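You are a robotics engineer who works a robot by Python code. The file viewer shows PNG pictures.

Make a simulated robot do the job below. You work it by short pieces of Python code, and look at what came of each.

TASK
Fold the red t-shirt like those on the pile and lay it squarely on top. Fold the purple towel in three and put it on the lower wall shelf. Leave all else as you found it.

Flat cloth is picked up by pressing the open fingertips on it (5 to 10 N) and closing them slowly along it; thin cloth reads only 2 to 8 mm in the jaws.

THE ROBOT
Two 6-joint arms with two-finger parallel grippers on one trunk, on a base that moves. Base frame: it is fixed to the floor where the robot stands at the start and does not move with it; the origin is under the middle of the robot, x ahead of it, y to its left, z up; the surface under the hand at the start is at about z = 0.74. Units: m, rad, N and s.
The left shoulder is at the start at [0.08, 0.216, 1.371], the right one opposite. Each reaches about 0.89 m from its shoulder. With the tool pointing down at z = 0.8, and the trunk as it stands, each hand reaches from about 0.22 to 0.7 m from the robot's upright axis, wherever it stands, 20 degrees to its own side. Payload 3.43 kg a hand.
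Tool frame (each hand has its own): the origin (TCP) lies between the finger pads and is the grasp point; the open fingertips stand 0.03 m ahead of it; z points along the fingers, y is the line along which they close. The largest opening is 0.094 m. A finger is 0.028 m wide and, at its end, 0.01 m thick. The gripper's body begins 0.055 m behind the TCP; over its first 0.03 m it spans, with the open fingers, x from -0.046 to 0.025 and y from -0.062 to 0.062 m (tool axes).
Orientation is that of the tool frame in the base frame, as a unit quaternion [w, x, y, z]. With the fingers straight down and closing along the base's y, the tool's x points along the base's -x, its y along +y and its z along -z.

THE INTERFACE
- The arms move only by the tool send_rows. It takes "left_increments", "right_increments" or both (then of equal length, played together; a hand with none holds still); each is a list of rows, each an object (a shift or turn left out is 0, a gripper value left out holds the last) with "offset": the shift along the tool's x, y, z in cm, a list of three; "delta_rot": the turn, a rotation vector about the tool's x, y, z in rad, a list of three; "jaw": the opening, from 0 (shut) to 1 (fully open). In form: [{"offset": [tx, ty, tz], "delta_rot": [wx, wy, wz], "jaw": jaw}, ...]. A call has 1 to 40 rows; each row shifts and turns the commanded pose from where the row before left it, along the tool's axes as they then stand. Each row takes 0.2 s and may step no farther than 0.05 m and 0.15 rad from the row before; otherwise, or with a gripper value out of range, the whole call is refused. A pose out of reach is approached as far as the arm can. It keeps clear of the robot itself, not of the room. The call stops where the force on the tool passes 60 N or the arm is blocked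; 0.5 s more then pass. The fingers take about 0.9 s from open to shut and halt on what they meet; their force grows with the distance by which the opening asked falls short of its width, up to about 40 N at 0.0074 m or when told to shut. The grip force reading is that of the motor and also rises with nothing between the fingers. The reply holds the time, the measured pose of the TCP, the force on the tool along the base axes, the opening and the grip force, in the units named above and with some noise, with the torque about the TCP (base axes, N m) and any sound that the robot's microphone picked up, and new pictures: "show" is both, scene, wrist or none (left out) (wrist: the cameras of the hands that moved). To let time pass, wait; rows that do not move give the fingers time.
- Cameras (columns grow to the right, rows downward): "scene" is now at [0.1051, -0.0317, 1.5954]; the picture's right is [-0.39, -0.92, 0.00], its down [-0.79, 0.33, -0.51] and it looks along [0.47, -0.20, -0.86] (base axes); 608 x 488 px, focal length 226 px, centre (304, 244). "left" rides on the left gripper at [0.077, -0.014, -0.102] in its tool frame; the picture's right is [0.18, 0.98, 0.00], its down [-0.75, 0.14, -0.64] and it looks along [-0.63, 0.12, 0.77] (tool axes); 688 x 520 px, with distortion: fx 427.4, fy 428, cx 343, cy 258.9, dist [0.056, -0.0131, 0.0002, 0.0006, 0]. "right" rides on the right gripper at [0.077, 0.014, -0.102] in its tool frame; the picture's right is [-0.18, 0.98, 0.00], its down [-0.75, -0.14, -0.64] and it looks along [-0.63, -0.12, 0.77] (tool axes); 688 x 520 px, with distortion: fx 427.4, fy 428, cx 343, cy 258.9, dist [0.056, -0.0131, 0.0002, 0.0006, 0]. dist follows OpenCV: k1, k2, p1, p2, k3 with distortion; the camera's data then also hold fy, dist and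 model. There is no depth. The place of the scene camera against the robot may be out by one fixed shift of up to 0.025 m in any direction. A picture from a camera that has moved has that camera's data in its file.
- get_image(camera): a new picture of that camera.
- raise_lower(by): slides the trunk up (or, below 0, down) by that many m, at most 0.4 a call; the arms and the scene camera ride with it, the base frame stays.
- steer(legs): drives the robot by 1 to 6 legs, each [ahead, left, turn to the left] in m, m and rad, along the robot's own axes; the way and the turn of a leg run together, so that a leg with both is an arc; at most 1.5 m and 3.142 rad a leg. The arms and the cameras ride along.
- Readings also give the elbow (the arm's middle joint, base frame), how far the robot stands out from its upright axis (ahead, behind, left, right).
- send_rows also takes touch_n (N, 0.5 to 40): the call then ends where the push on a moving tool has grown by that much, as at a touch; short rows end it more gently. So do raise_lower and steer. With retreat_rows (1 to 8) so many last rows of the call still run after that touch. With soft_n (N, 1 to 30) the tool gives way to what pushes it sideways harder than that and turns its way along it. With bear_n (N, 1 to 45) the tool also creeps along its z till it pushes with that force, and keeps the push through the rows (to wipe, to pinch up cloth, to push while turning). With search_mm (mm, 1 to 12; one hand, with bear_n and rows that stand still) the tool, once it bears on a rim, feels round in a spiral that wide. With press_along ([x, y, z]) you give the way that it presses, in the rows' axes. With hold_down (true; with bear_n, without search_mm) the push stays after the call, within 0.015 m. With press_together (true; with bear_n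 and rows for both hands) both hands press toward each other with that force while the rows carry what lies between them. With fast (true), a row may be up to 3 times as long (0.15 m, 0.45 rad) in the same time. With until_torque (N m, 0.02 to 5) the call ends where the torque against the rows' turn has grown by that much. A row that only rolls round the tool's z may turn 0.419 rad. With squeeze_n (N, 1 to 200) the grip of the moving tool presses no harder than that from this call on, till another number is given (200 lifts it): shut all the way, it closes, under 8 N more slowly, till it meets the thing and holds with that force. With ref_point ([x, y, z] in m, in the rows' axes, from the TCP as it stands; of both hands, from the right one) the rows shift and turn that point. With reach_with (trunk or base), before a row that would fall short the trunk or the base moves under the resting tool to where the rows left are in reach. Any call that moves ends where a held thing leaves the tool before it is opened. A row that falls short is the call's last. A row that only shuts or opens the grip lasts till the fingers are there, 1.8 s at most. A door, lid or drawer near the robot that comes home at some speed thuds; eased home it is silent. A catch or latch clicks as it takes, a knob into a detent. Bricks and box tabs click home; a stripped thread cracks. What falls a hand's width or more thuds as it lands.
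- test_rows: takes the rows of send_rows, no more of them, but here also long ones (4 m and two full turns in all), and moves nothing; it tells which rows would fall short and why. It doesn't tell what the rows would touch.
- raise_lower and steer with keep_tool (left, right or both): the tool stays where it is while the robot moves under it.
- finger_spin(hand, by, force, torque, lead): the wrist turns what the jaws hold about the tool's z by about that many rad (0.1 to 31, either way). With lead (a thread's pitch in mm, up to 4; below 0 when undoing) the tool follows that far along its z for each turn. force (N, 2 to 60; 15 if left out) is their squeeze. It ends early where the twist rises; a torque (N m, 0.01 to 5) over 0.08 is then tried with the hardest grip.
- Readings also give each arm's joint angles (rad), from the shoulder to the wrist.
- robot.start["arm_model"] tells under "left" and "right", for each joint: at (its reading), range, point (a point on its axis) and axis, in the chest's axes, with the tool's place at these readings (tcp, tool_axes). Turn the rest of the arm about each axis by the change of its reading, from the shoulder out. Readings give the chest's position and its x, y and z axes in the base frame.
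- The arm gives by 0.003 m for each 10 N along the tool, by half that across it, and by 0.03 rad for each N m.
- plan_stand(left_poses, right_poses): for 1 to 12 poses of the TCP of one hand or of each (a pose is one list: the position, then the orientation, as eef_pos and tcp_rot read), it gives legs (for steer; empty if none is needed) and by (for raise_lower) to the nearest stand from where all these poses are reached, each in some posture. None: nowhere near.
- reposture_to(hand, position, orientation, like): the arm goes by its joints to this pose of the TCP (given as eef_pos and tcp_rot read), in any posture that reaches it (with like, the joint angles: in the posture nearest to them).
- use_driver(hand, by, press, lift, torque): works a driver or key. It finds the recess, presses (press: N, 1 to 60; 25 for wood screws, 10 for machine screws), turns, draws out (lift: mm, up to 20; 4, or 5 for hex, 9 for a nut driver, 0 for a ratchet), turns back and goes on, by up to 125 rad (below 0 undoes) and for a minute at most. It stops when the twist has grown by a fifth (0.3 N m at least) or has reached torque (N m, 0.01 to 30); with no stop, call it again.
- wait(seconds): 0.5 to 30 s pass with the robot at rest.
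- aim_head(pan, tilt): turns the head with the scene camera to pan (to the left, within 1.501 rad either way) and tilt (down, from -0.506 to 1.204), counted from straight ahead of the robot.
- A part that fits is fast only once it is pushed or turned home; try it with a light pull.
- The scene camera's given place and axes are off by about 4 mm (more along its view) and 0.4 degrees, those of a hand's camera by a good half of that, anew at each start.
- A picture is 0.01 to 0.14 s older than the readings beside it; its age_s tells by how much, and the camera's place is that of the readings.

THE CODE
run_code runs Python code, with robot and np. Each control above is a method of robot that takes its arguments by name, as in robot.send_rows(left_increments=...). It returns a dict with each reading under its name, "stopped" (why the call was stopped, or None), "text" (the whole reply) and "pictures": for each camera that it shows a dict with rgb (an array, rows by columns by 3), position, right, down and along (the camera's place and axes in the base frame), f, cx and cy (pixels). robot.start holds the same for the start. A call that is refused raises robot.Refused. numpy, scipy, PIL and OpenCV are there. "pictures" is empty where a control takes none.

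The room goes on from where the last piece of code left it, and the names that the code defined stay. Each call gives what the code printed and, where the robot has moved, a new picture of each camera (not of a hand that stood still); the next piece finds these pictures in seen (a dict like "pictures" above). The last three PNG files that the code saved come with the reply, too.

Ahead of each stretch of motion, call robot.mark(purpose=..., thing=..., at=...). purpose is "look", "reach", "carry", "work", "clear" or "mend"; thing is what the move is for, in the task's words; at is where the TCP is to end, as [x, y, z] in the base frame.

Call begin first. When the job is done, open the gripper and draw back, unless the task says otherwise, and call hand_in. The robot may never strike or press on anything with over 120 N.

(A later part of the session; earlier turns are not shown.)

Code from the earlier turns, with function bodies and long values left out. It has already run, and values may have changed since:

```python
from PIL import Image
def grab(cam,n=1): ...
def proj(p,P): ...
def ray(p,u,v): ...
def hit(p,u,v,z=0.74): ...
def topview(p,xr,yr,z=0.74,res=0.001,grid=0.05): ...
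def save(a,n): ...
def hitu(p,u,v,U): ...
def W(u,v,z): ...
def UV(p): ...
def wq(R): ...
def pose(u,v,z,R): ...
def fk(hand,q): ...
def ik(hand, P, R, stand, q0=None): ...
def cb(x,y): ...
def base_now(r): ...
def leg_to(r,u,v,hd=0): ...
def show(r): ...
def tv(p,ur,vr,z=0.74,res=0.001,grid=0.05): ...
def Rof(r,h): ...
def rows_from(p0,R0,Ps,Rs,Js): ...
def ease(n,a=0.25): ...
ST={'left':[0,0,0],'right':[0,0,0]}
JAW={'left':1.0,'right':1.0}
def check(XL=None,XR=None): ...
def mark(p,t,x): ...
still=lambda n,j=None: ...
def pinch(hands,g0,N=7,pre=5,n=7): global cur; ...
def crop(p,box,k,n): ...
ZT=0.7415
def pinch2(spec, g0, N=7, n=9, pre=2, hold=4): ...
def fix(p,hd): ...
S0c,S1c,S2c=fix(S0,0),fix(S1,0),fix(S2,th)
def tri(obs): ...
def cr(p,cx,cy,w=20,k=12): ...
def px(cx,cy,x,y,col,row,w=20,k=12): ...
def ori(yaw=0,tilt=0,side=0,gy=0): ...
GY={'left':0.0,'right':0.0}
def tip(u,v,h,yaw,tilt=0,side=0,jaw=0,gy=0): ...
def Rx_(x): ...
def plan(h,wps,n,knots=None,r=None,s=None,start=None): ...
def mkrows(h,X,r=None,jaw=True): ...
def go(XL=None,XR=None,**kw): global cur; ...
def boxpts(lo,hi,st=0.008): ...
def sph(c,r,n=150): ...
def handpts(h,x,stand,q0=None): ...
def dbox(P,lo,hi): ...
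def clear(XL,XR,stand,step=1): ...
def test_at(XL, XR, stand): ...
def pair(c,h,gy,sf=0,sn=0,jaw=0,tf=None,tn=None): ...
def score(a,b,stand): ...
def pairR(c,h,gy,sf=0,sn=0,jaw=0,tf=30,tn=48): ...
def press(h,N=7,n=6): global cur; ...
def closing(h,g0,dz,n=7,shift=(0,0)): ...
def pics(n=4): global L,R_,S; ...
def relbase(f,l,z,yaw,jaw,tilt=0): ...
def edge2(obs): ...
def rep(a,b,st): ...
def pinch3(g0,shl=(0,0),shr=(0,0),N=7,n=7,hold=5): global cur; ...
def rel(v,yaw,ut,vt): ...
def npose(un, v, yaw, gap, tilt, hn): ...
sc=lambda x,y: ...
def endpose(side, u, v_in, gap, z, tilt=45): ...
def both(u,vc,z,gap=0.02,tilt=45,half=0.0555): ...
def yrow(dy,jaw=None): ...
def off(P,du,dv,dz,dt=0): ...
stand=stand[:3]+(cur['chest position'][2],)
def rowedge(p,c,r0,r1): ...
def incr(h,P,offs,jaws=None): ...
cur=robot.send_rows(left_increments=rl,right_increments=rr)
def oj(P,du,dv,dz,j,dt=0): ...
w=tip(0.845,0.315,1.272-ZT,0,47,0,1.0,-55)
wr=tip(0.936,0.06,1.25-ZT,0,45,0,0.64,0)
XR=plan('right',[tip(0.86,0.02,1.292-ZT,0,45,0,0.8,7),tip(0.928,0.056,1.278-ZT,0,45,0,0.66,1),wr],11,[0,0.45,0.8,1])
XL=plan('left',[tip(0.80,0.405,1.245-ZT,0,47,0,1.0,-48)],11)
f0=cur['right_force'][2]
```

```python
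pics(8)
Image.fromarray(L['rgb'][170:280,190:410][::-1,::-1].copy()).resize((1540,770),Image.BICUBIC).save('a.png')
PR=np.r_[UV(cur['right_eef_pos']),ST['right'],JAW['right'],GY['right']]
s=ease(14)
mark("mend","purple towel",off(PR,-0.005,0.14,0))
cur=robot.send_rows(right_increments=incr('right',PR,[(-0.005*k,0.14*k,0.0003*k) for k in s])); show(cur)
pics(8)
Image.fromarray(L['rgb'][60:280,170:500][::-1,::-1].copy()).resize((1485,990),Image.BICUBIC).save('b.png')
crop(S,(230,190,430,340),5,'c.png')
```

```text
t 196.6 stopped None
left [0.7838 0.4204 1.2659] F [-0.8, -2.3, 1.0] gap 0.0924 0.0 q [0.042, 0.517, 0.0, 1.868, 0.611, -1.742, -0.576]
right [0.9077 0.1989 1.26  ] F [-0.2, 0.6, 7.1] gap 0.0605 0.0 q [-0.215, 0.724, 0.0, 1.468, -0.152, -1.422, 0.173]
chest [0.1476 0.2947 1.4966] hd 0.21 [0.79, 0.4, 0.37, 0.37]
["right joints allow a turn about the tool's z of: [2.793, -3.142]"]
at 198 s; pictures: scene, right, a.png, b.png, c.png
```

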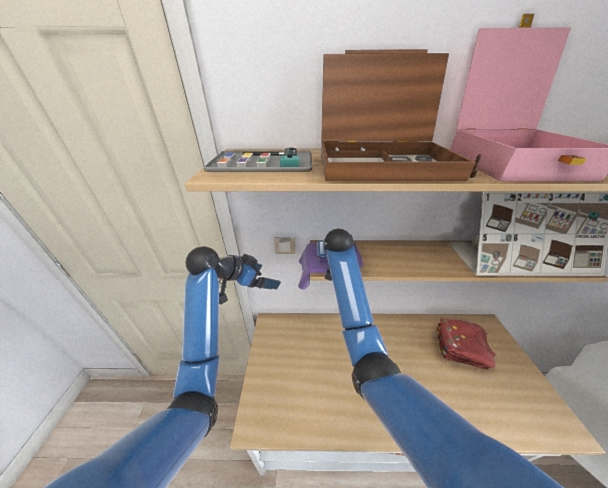

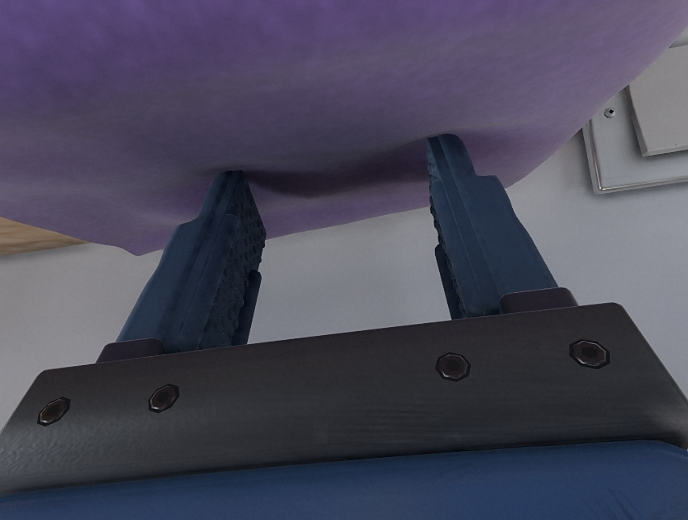

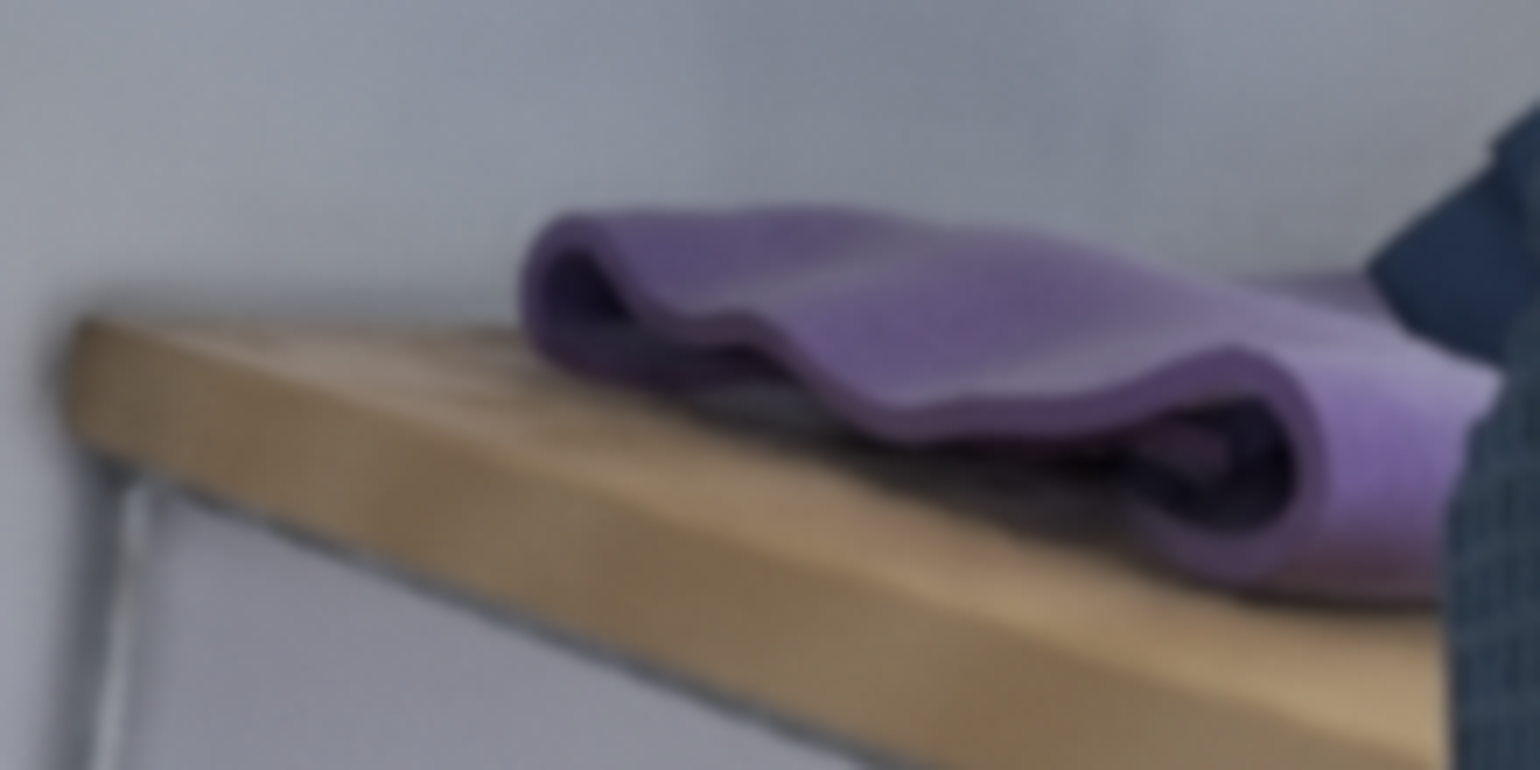

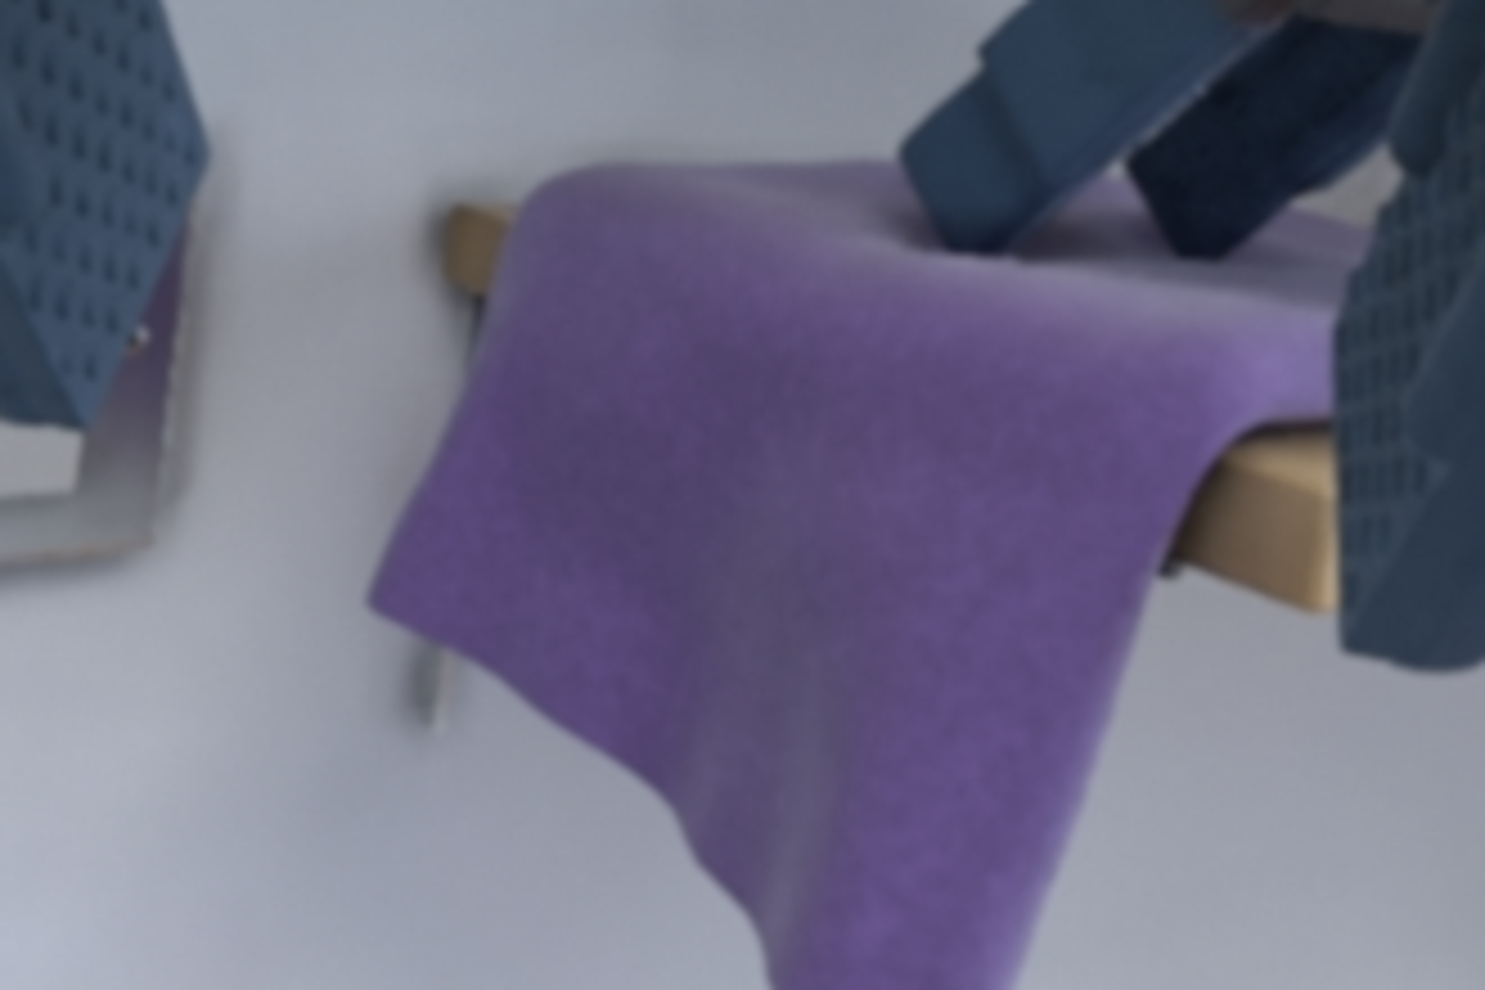

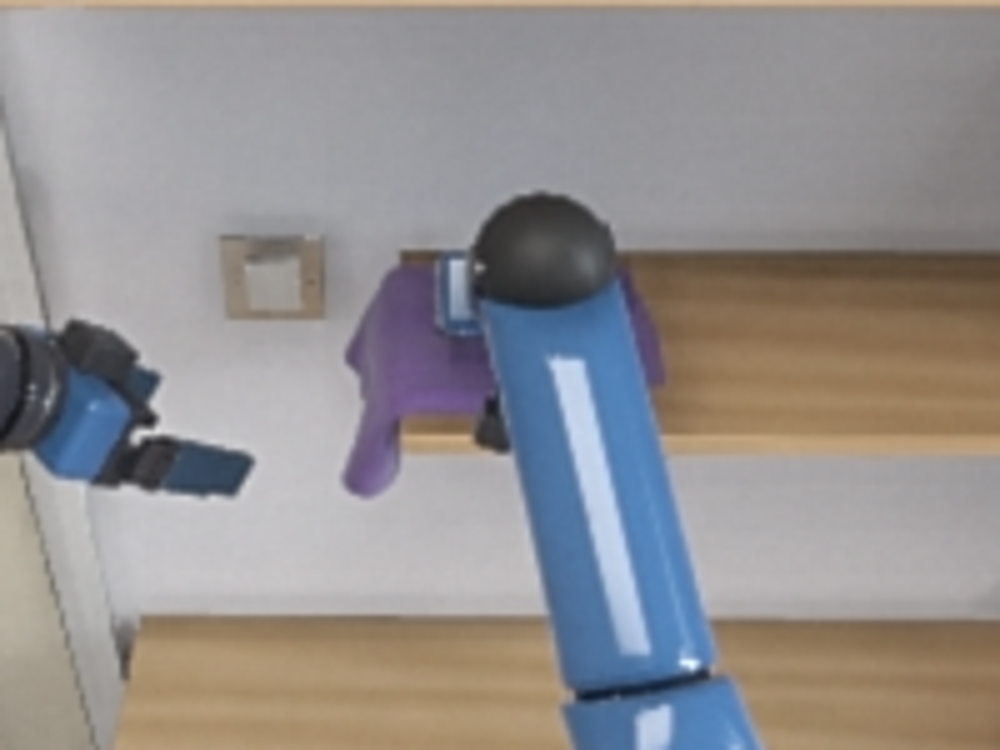

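```python
Image.fromarray(L['rgb'][0:260,150:470][::-1,::-1].copy()).resize((1280,1040),Image.BICUBIC).save('b.png')
S=fix(grab('scene',30),base_now(cur)[1])
crop(S,(285,235,335,300),16,'c.png')
```

```text
at 198 s; pictures: b.png, c.png
```

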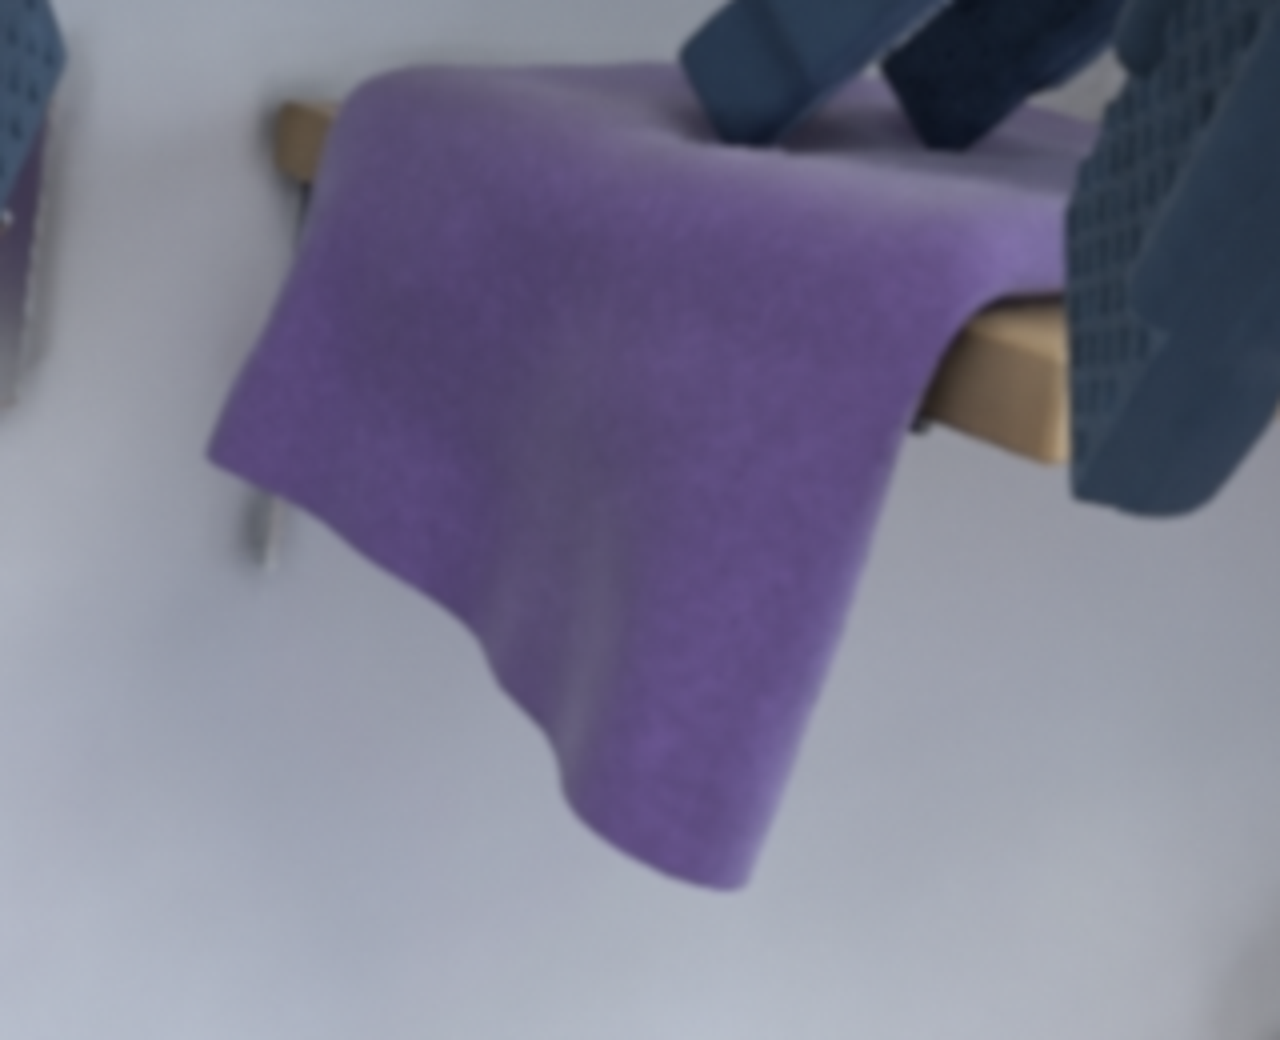

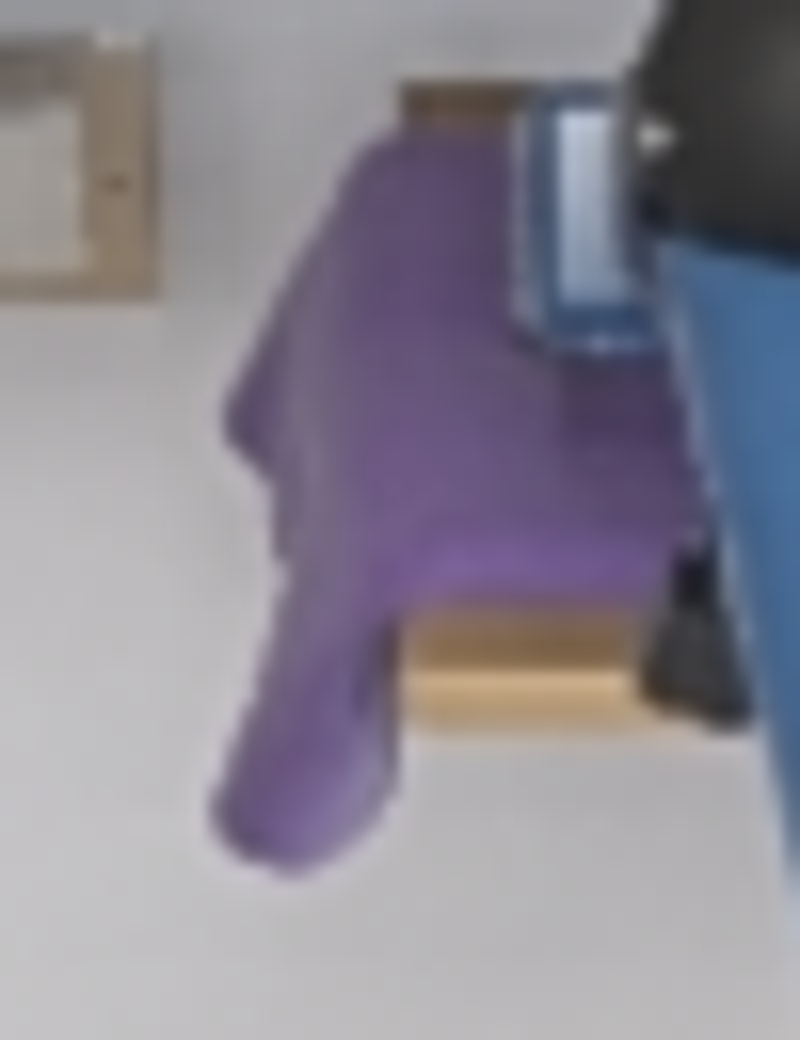

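```python
PR=np.r_[UV(cur['right_eef_pos']),ST['right'],JAW['right'],GY['right']]
s=ease(10)
mark("mend","purple towel",off(PR,0,-0.085,0))
cur=robot.send_rows(right_increments=incr('right',PR,[(0,-0.085*k,0) for k in s])); show(cur)
pics(8)
Image.fromarray(L['rgb'][130:290,190:430][::-1,::-1].copy()).resize((1440,960),Image.BICUBIC).save('b.png')
crop(S,(270,200,430,310),6,'c.png')
```

```text
t 200.5 stopped None
left [0.7837 0.4214 1.266 ] F [-0.8, -1.6, 1.1] gap 0.0924 0.2 q [0.042, 0.517, 0.0, 1.868, 0.611, -1.742, -0.576]
right [0.908  0.1169 1.2602] F [1.2, 7.0, 6.0] gap 0.0605 0.1 q [-0.061, 0.696, 0.0, 1.524, -0.038, -1.435, 0.052]
chest [0.1472 0.296  1.4966] hd 0.22 [0.79, 0.4, 0.37, 0.37]
["right joints allow a turn about the tool's z of: [2.967, -2.967]"]
at 201 s; pictures: scene, right, b.png, c.png
```

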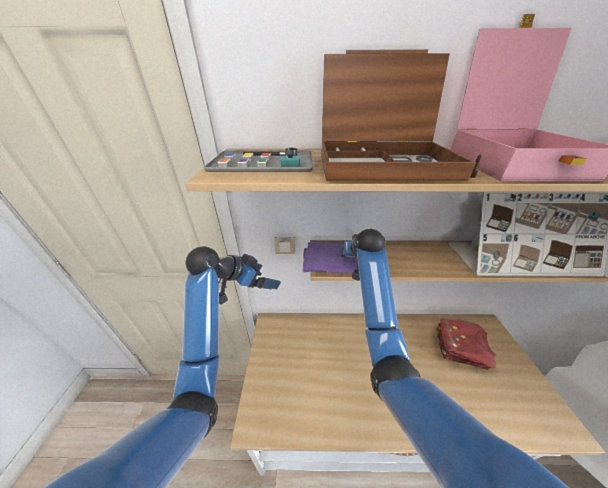

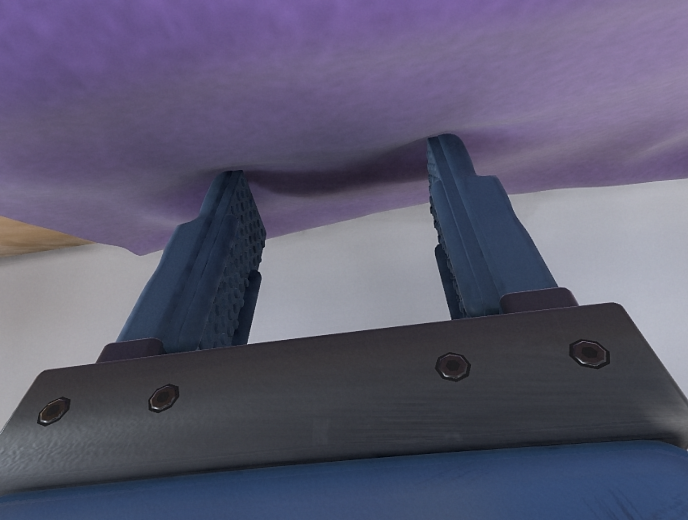

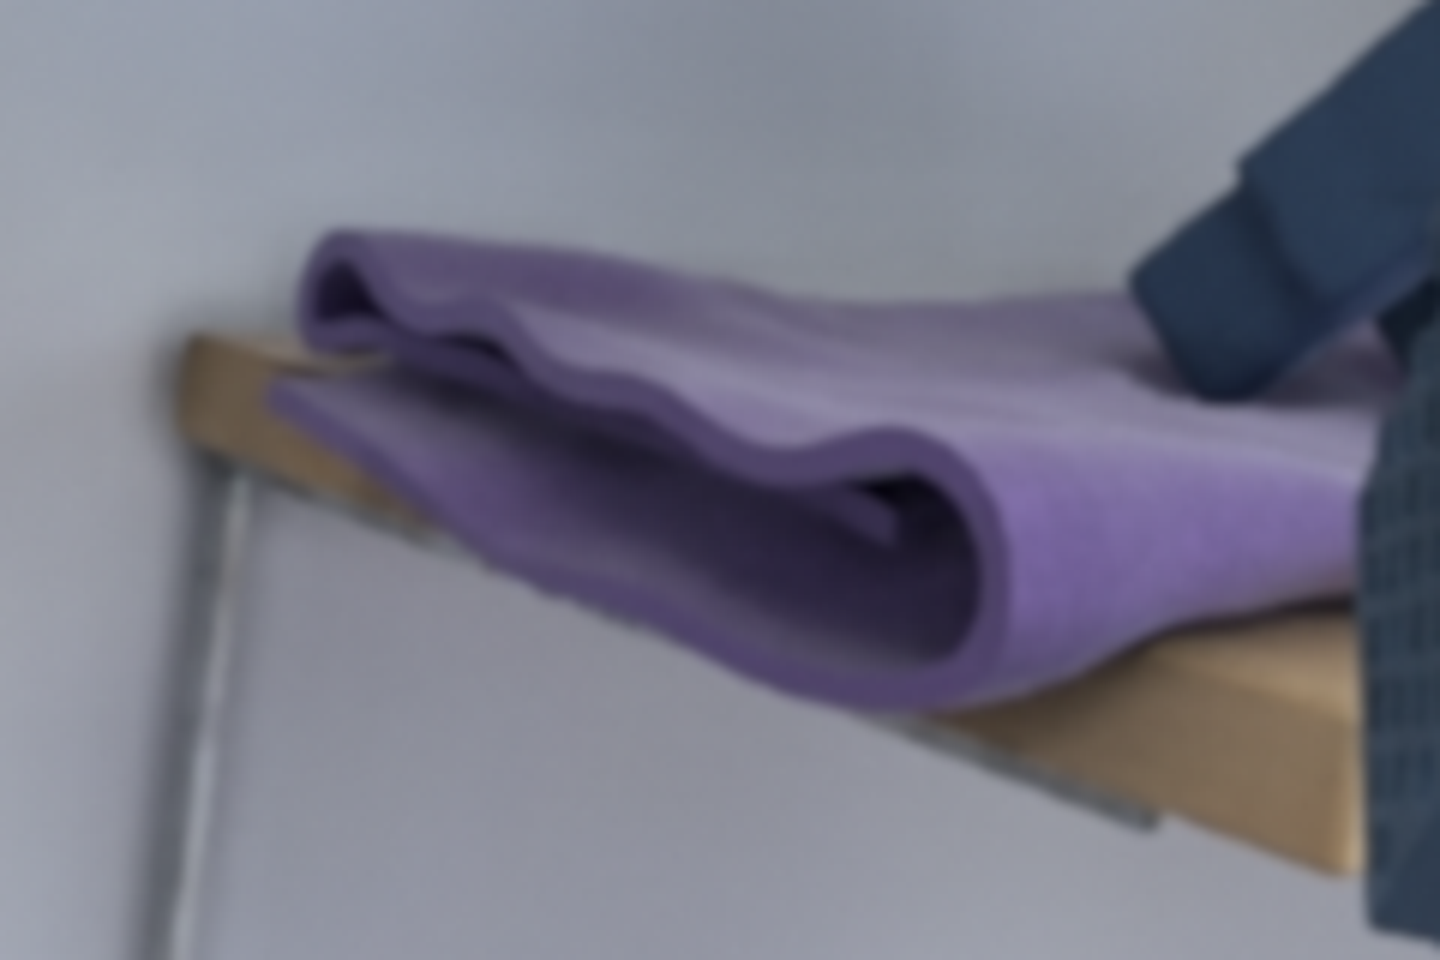

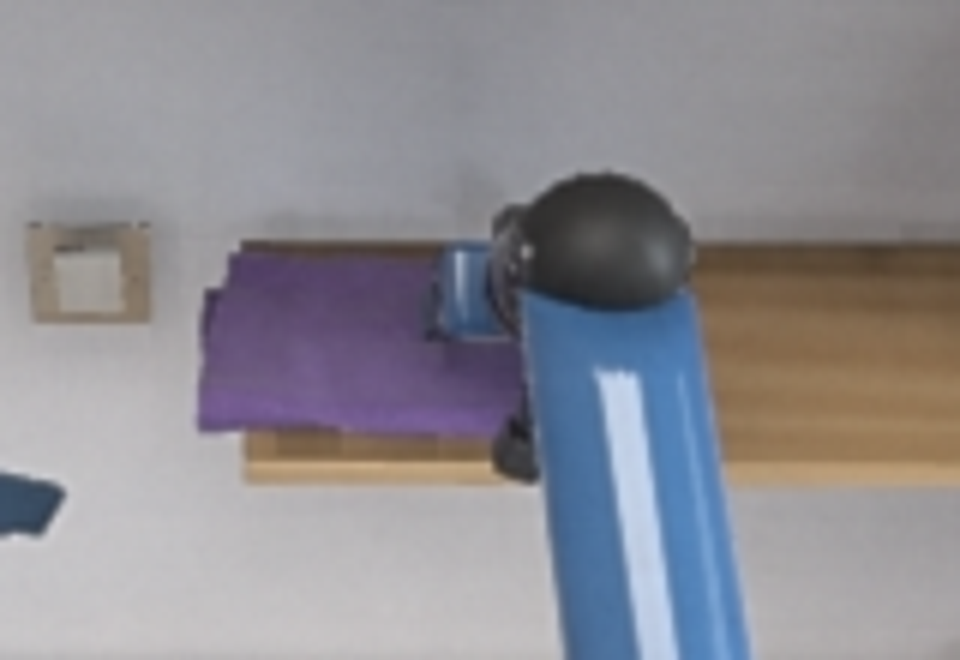

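```python
PR=np.r_[UV(cur['right_eef_pos']),ST['right'],JAW['right'],GY['right']]
s=ease(10)
mark("carry","purple towel",off(PR,0,-0.10,0))
cur=robot.send_rows(right_increments=incr('right',PR,[(0,-0.10*k,0) for k in s])); show(cur)
PR=np.r_[UV(cur['right_eef_pos']),ST['right'],JAW['right'],GY['right']]
XR=plan('right',[oj(PR,-0.002,0,0.028,0.64),oj(PR,-0.06,-0.02,0.055,0.8),oj(PR,-0.15,-0.08,0.05,1.0,2)],11)
check(None,XR)
mark("clear","purple towel",XR[-1])
go(None,XR)
pics(6)
Image.fromarray(L['rgb'][170:280,150:410][::-1,::-1].copy()).resize((1560,660),Image.BICUBIC).save('a.png')
save(tv(S,(0.78,1.08),(-0.2,0.32),1.236,0.0005,0.02),'b.png')
Image.fromarray(R_['rgb'][20:240,220:688][::-1,::-1].copy()).resize((1404,660),Image.BICUBIC).save('c.png')
```

```text
t 202.9 stopped None
left [0.7836 0.4216 1.2659] F [-0.8, -1.7, 1.1] gap 0.0924 0.3 q [0.042, 0.517, 0.0, 1.868, 0.611, -1.742, -0.576]
right [0.9083 0.0175 1.2595] F [-0.3, 8.7, 8.4] gap 0.0605 0.1 q [0.124, 0.702, 0.0, 1.51, 0.094, -1.429, -0.098]
chest [0.1472 0.2962 1.4966] hd 0.22 [0.79, 0.4, 0.37, 0.37]
["right joints allow a turn about the tool's z of: [2.967, -2.793]"]
right_increments 11 max step 2.64 0.01
every row is in reach
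t 205.6 stopped None
left [0.7846 0.4208 1.2655] F [-0.5, -0.9, 1.0] gap 0.0924 0.2 q [0.042, 0.517, 0.0, 1.868, 0.611, -1.744, -0.576]
right [ 0.7591 -0.0639  1.3071] F [0.6, 4.3, 0.8] gap 0.0936 0.1 q [0.361, 0.508, 0.0, 2.08, 0.258, -1.799, -0.192]
chest [0.1485 0.2952 1.4966] hd 0.22 [0.7, 0.4, 0.37, 0.42]
["right joints allow a turn about the tool's z of: [3.142, -2.793]"]
at 206 s; pictures: scene, right, a.png, b.png, c.png
```

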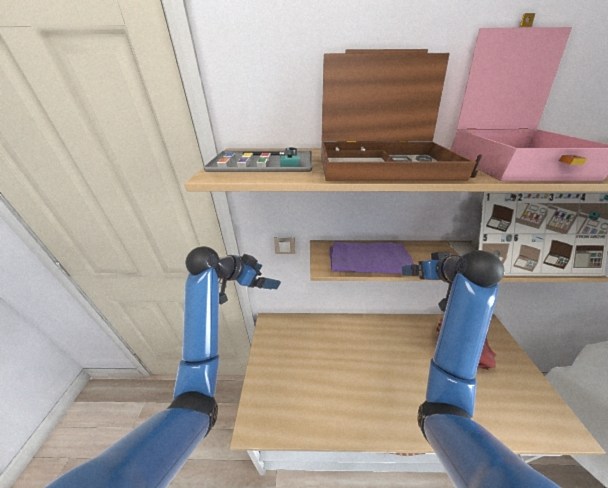

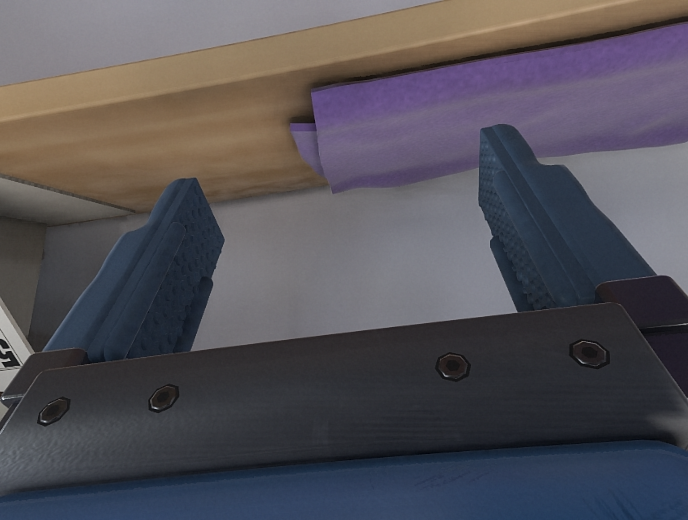

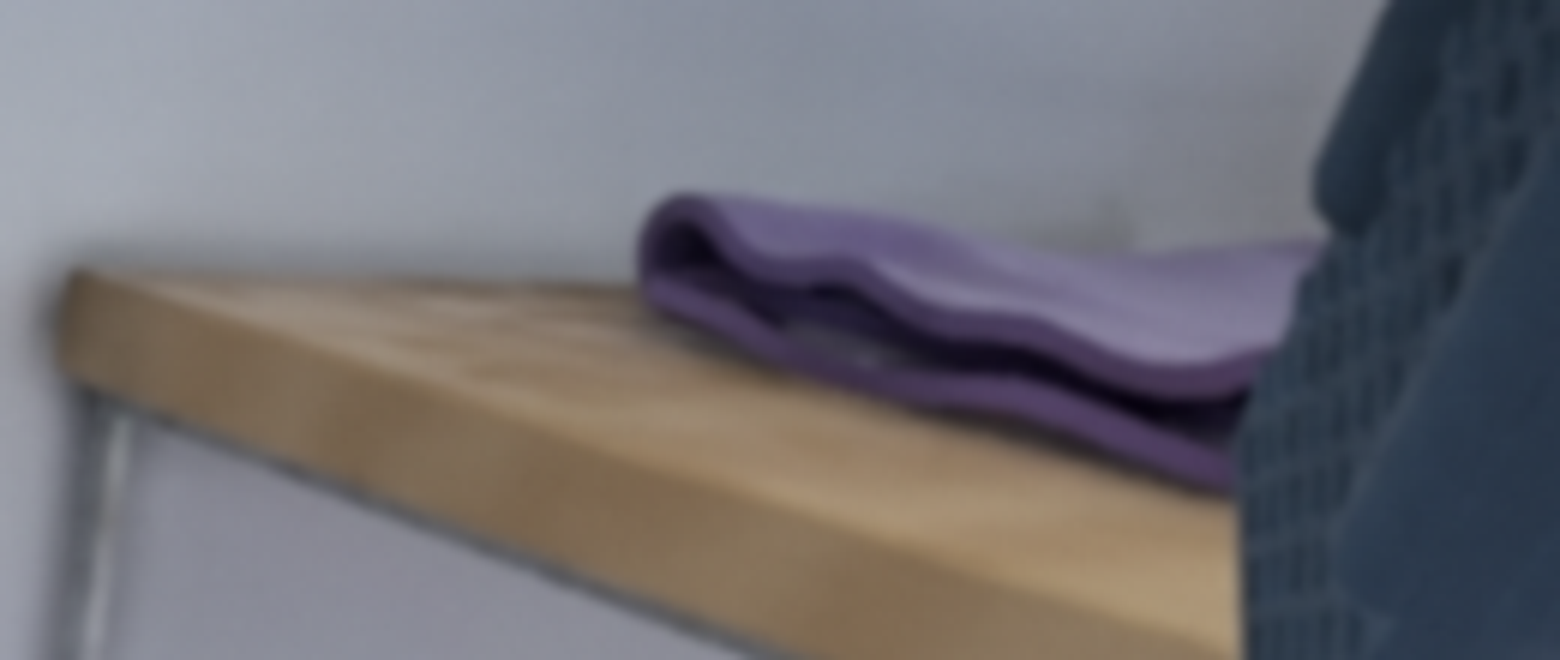

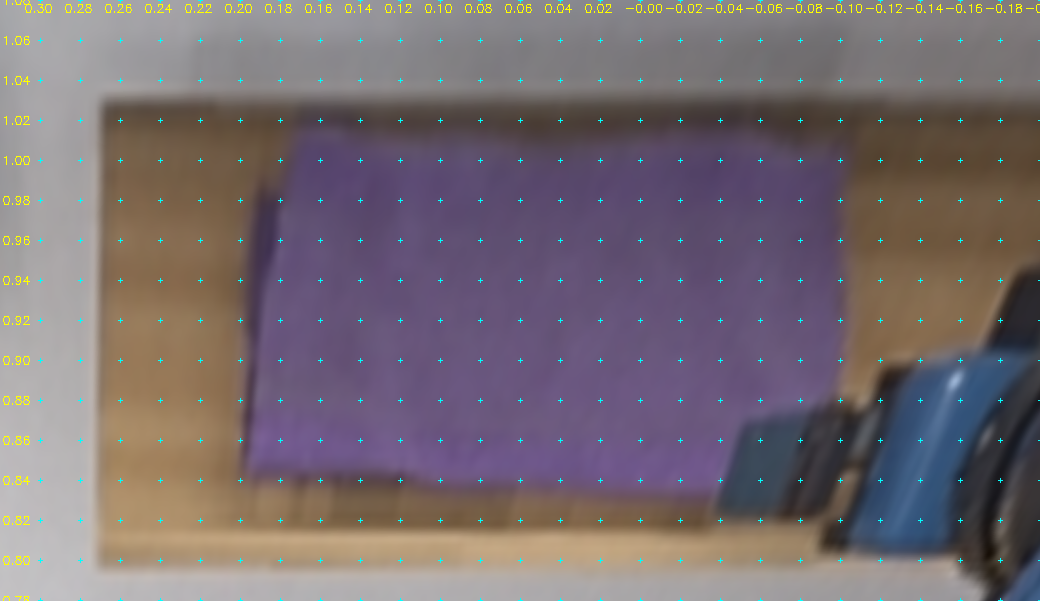

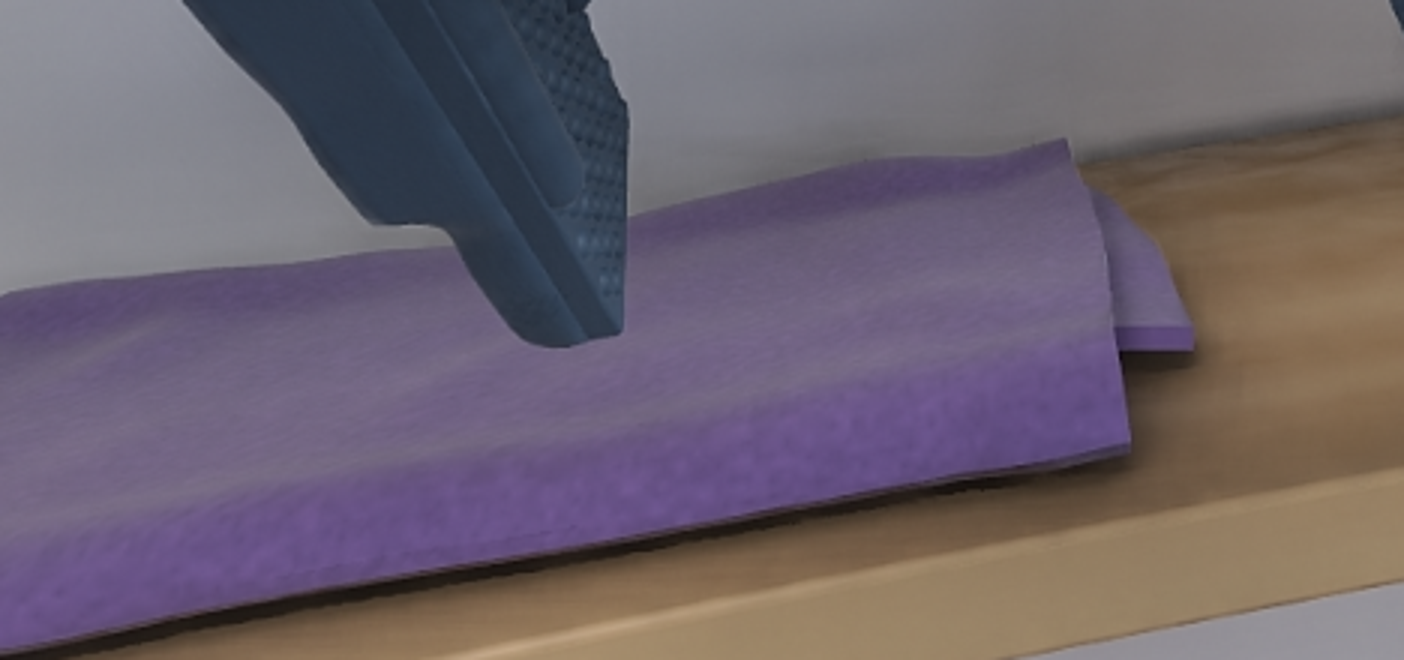

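```python
XL=plan('left',[[0.71,0.455,1.215,0,45,0,1.0,-28],[0.65,0.49,1.12,0,42,0,1.0,-8]],10,[0,0.5,1])
XR=plan('right',[[0.695,0.0,1.24,0,46,0,1.0,0],[0.65,0.07,1.12,0,42,0,1.0,0]],10,[0,0.48,1])
check(XL,XR)
mark("clear","purple towel",XR[-1])
go(XL,XR)
S=fix(grab('scene',20),base_now(cur)[1])
crop(S,(260,130,560,390),4,'a.png')
A_=tv(S,(0.68,1.0),(-0.6,-0.28),0.818,0.0005,0.02); B_=tv(S2c,(0.68,1.0),(-0.6,-0.28),0.797,0.0005,0.02)
save(np.hstack([A_,B_]),'b.png')
```

```text
left_increments 10 max step 2.99 0.086
right_increments 10 max step 3.55 0.019
every row is in reach
t 208.0 stopped None
left [0.6488 0.4896 1.1203] F [-1.4, -1.9, -0.1] gap 0.0924 0.2 q [-0.01, -0.106, 0.0, 2.248, 0.091, -1.414, -0.113]
right [0.651  0.0701 1.1198] F [0.0, 4.0, 1.3] gap 0.0936 0.0 q [0.04, -0.113, 0.0, 2.25, 0.028, -1.398, -0.033]
chest [0.1483 0.2951 1.4966] hd 0.21 [0.54, 0.4, 0.37, 0.37]
["left joints allow a turn about the tool's z of: [2.793, -2.967]", "right joints allow a turn about the tool's z of: [2.967, -2.967]"]
at 208 s; pictures: scene, right, left, a.png, b.png
```

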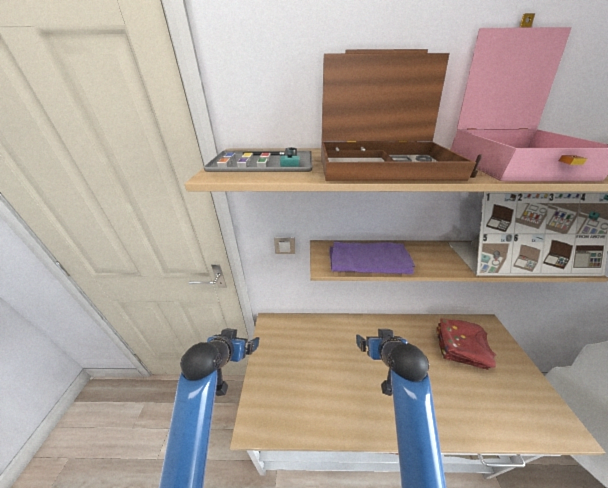

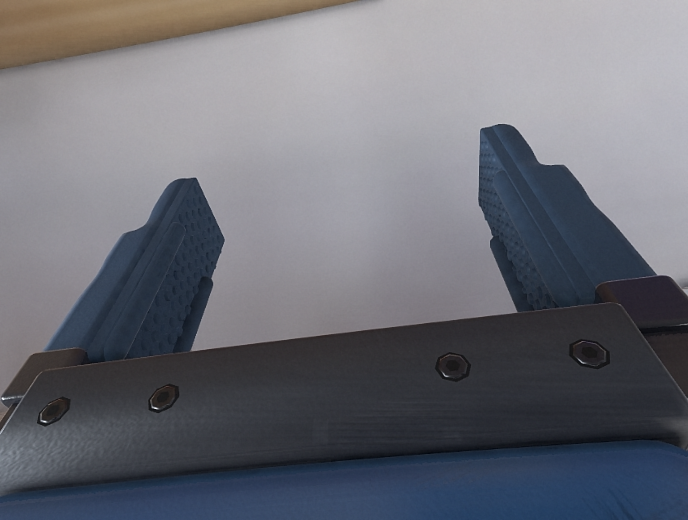

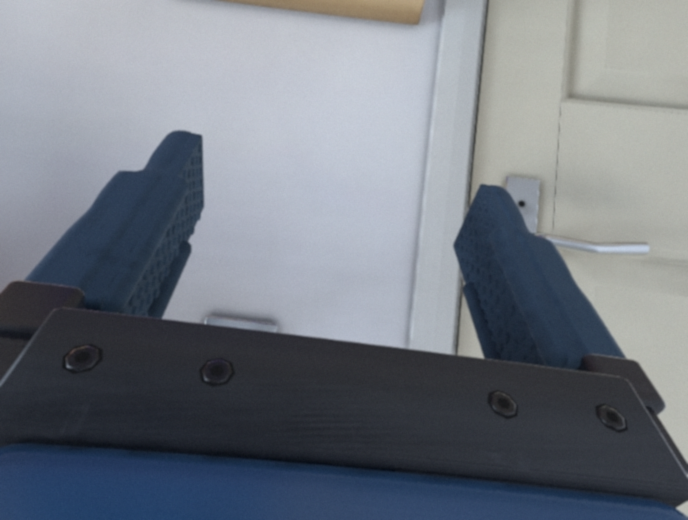

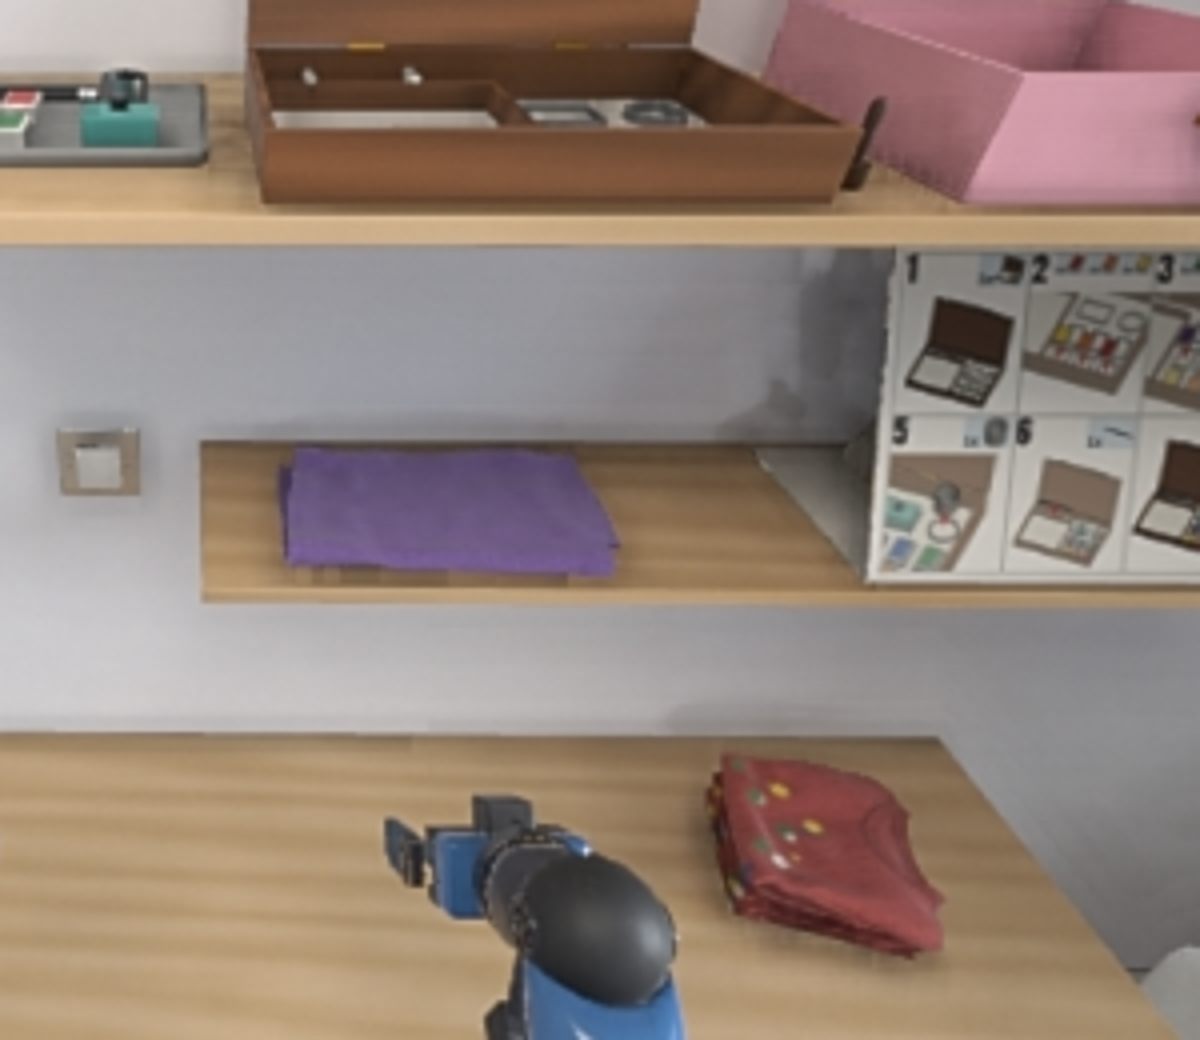

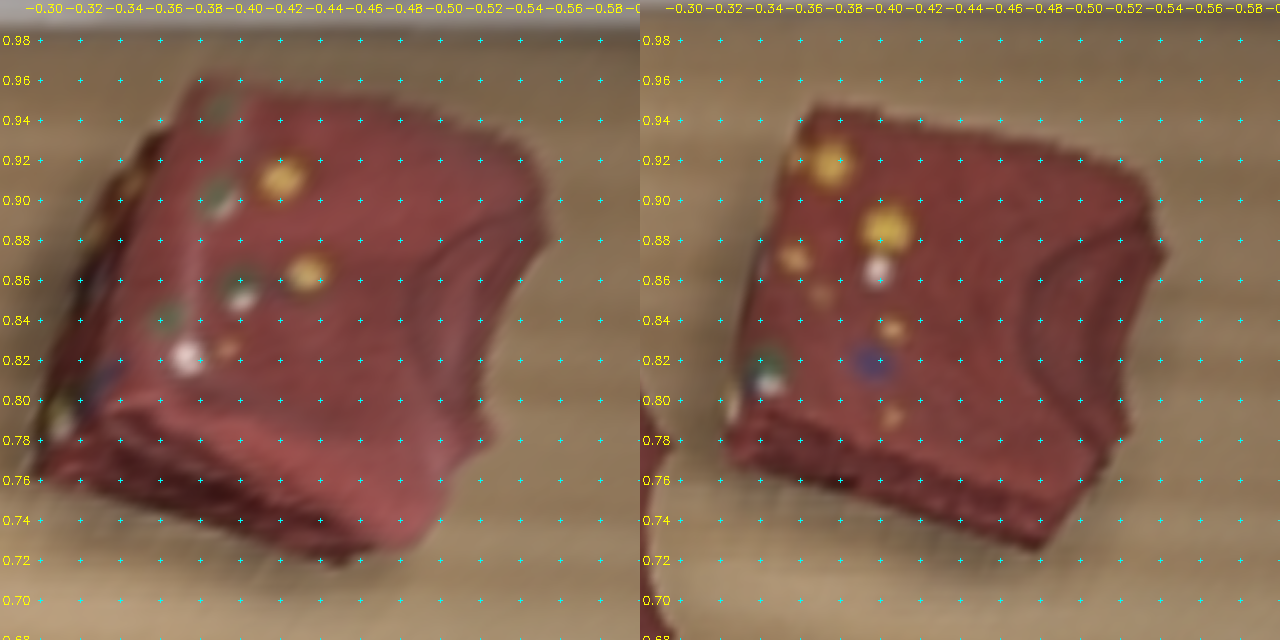

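Request:
hand_in()

```text
Handed in.
```

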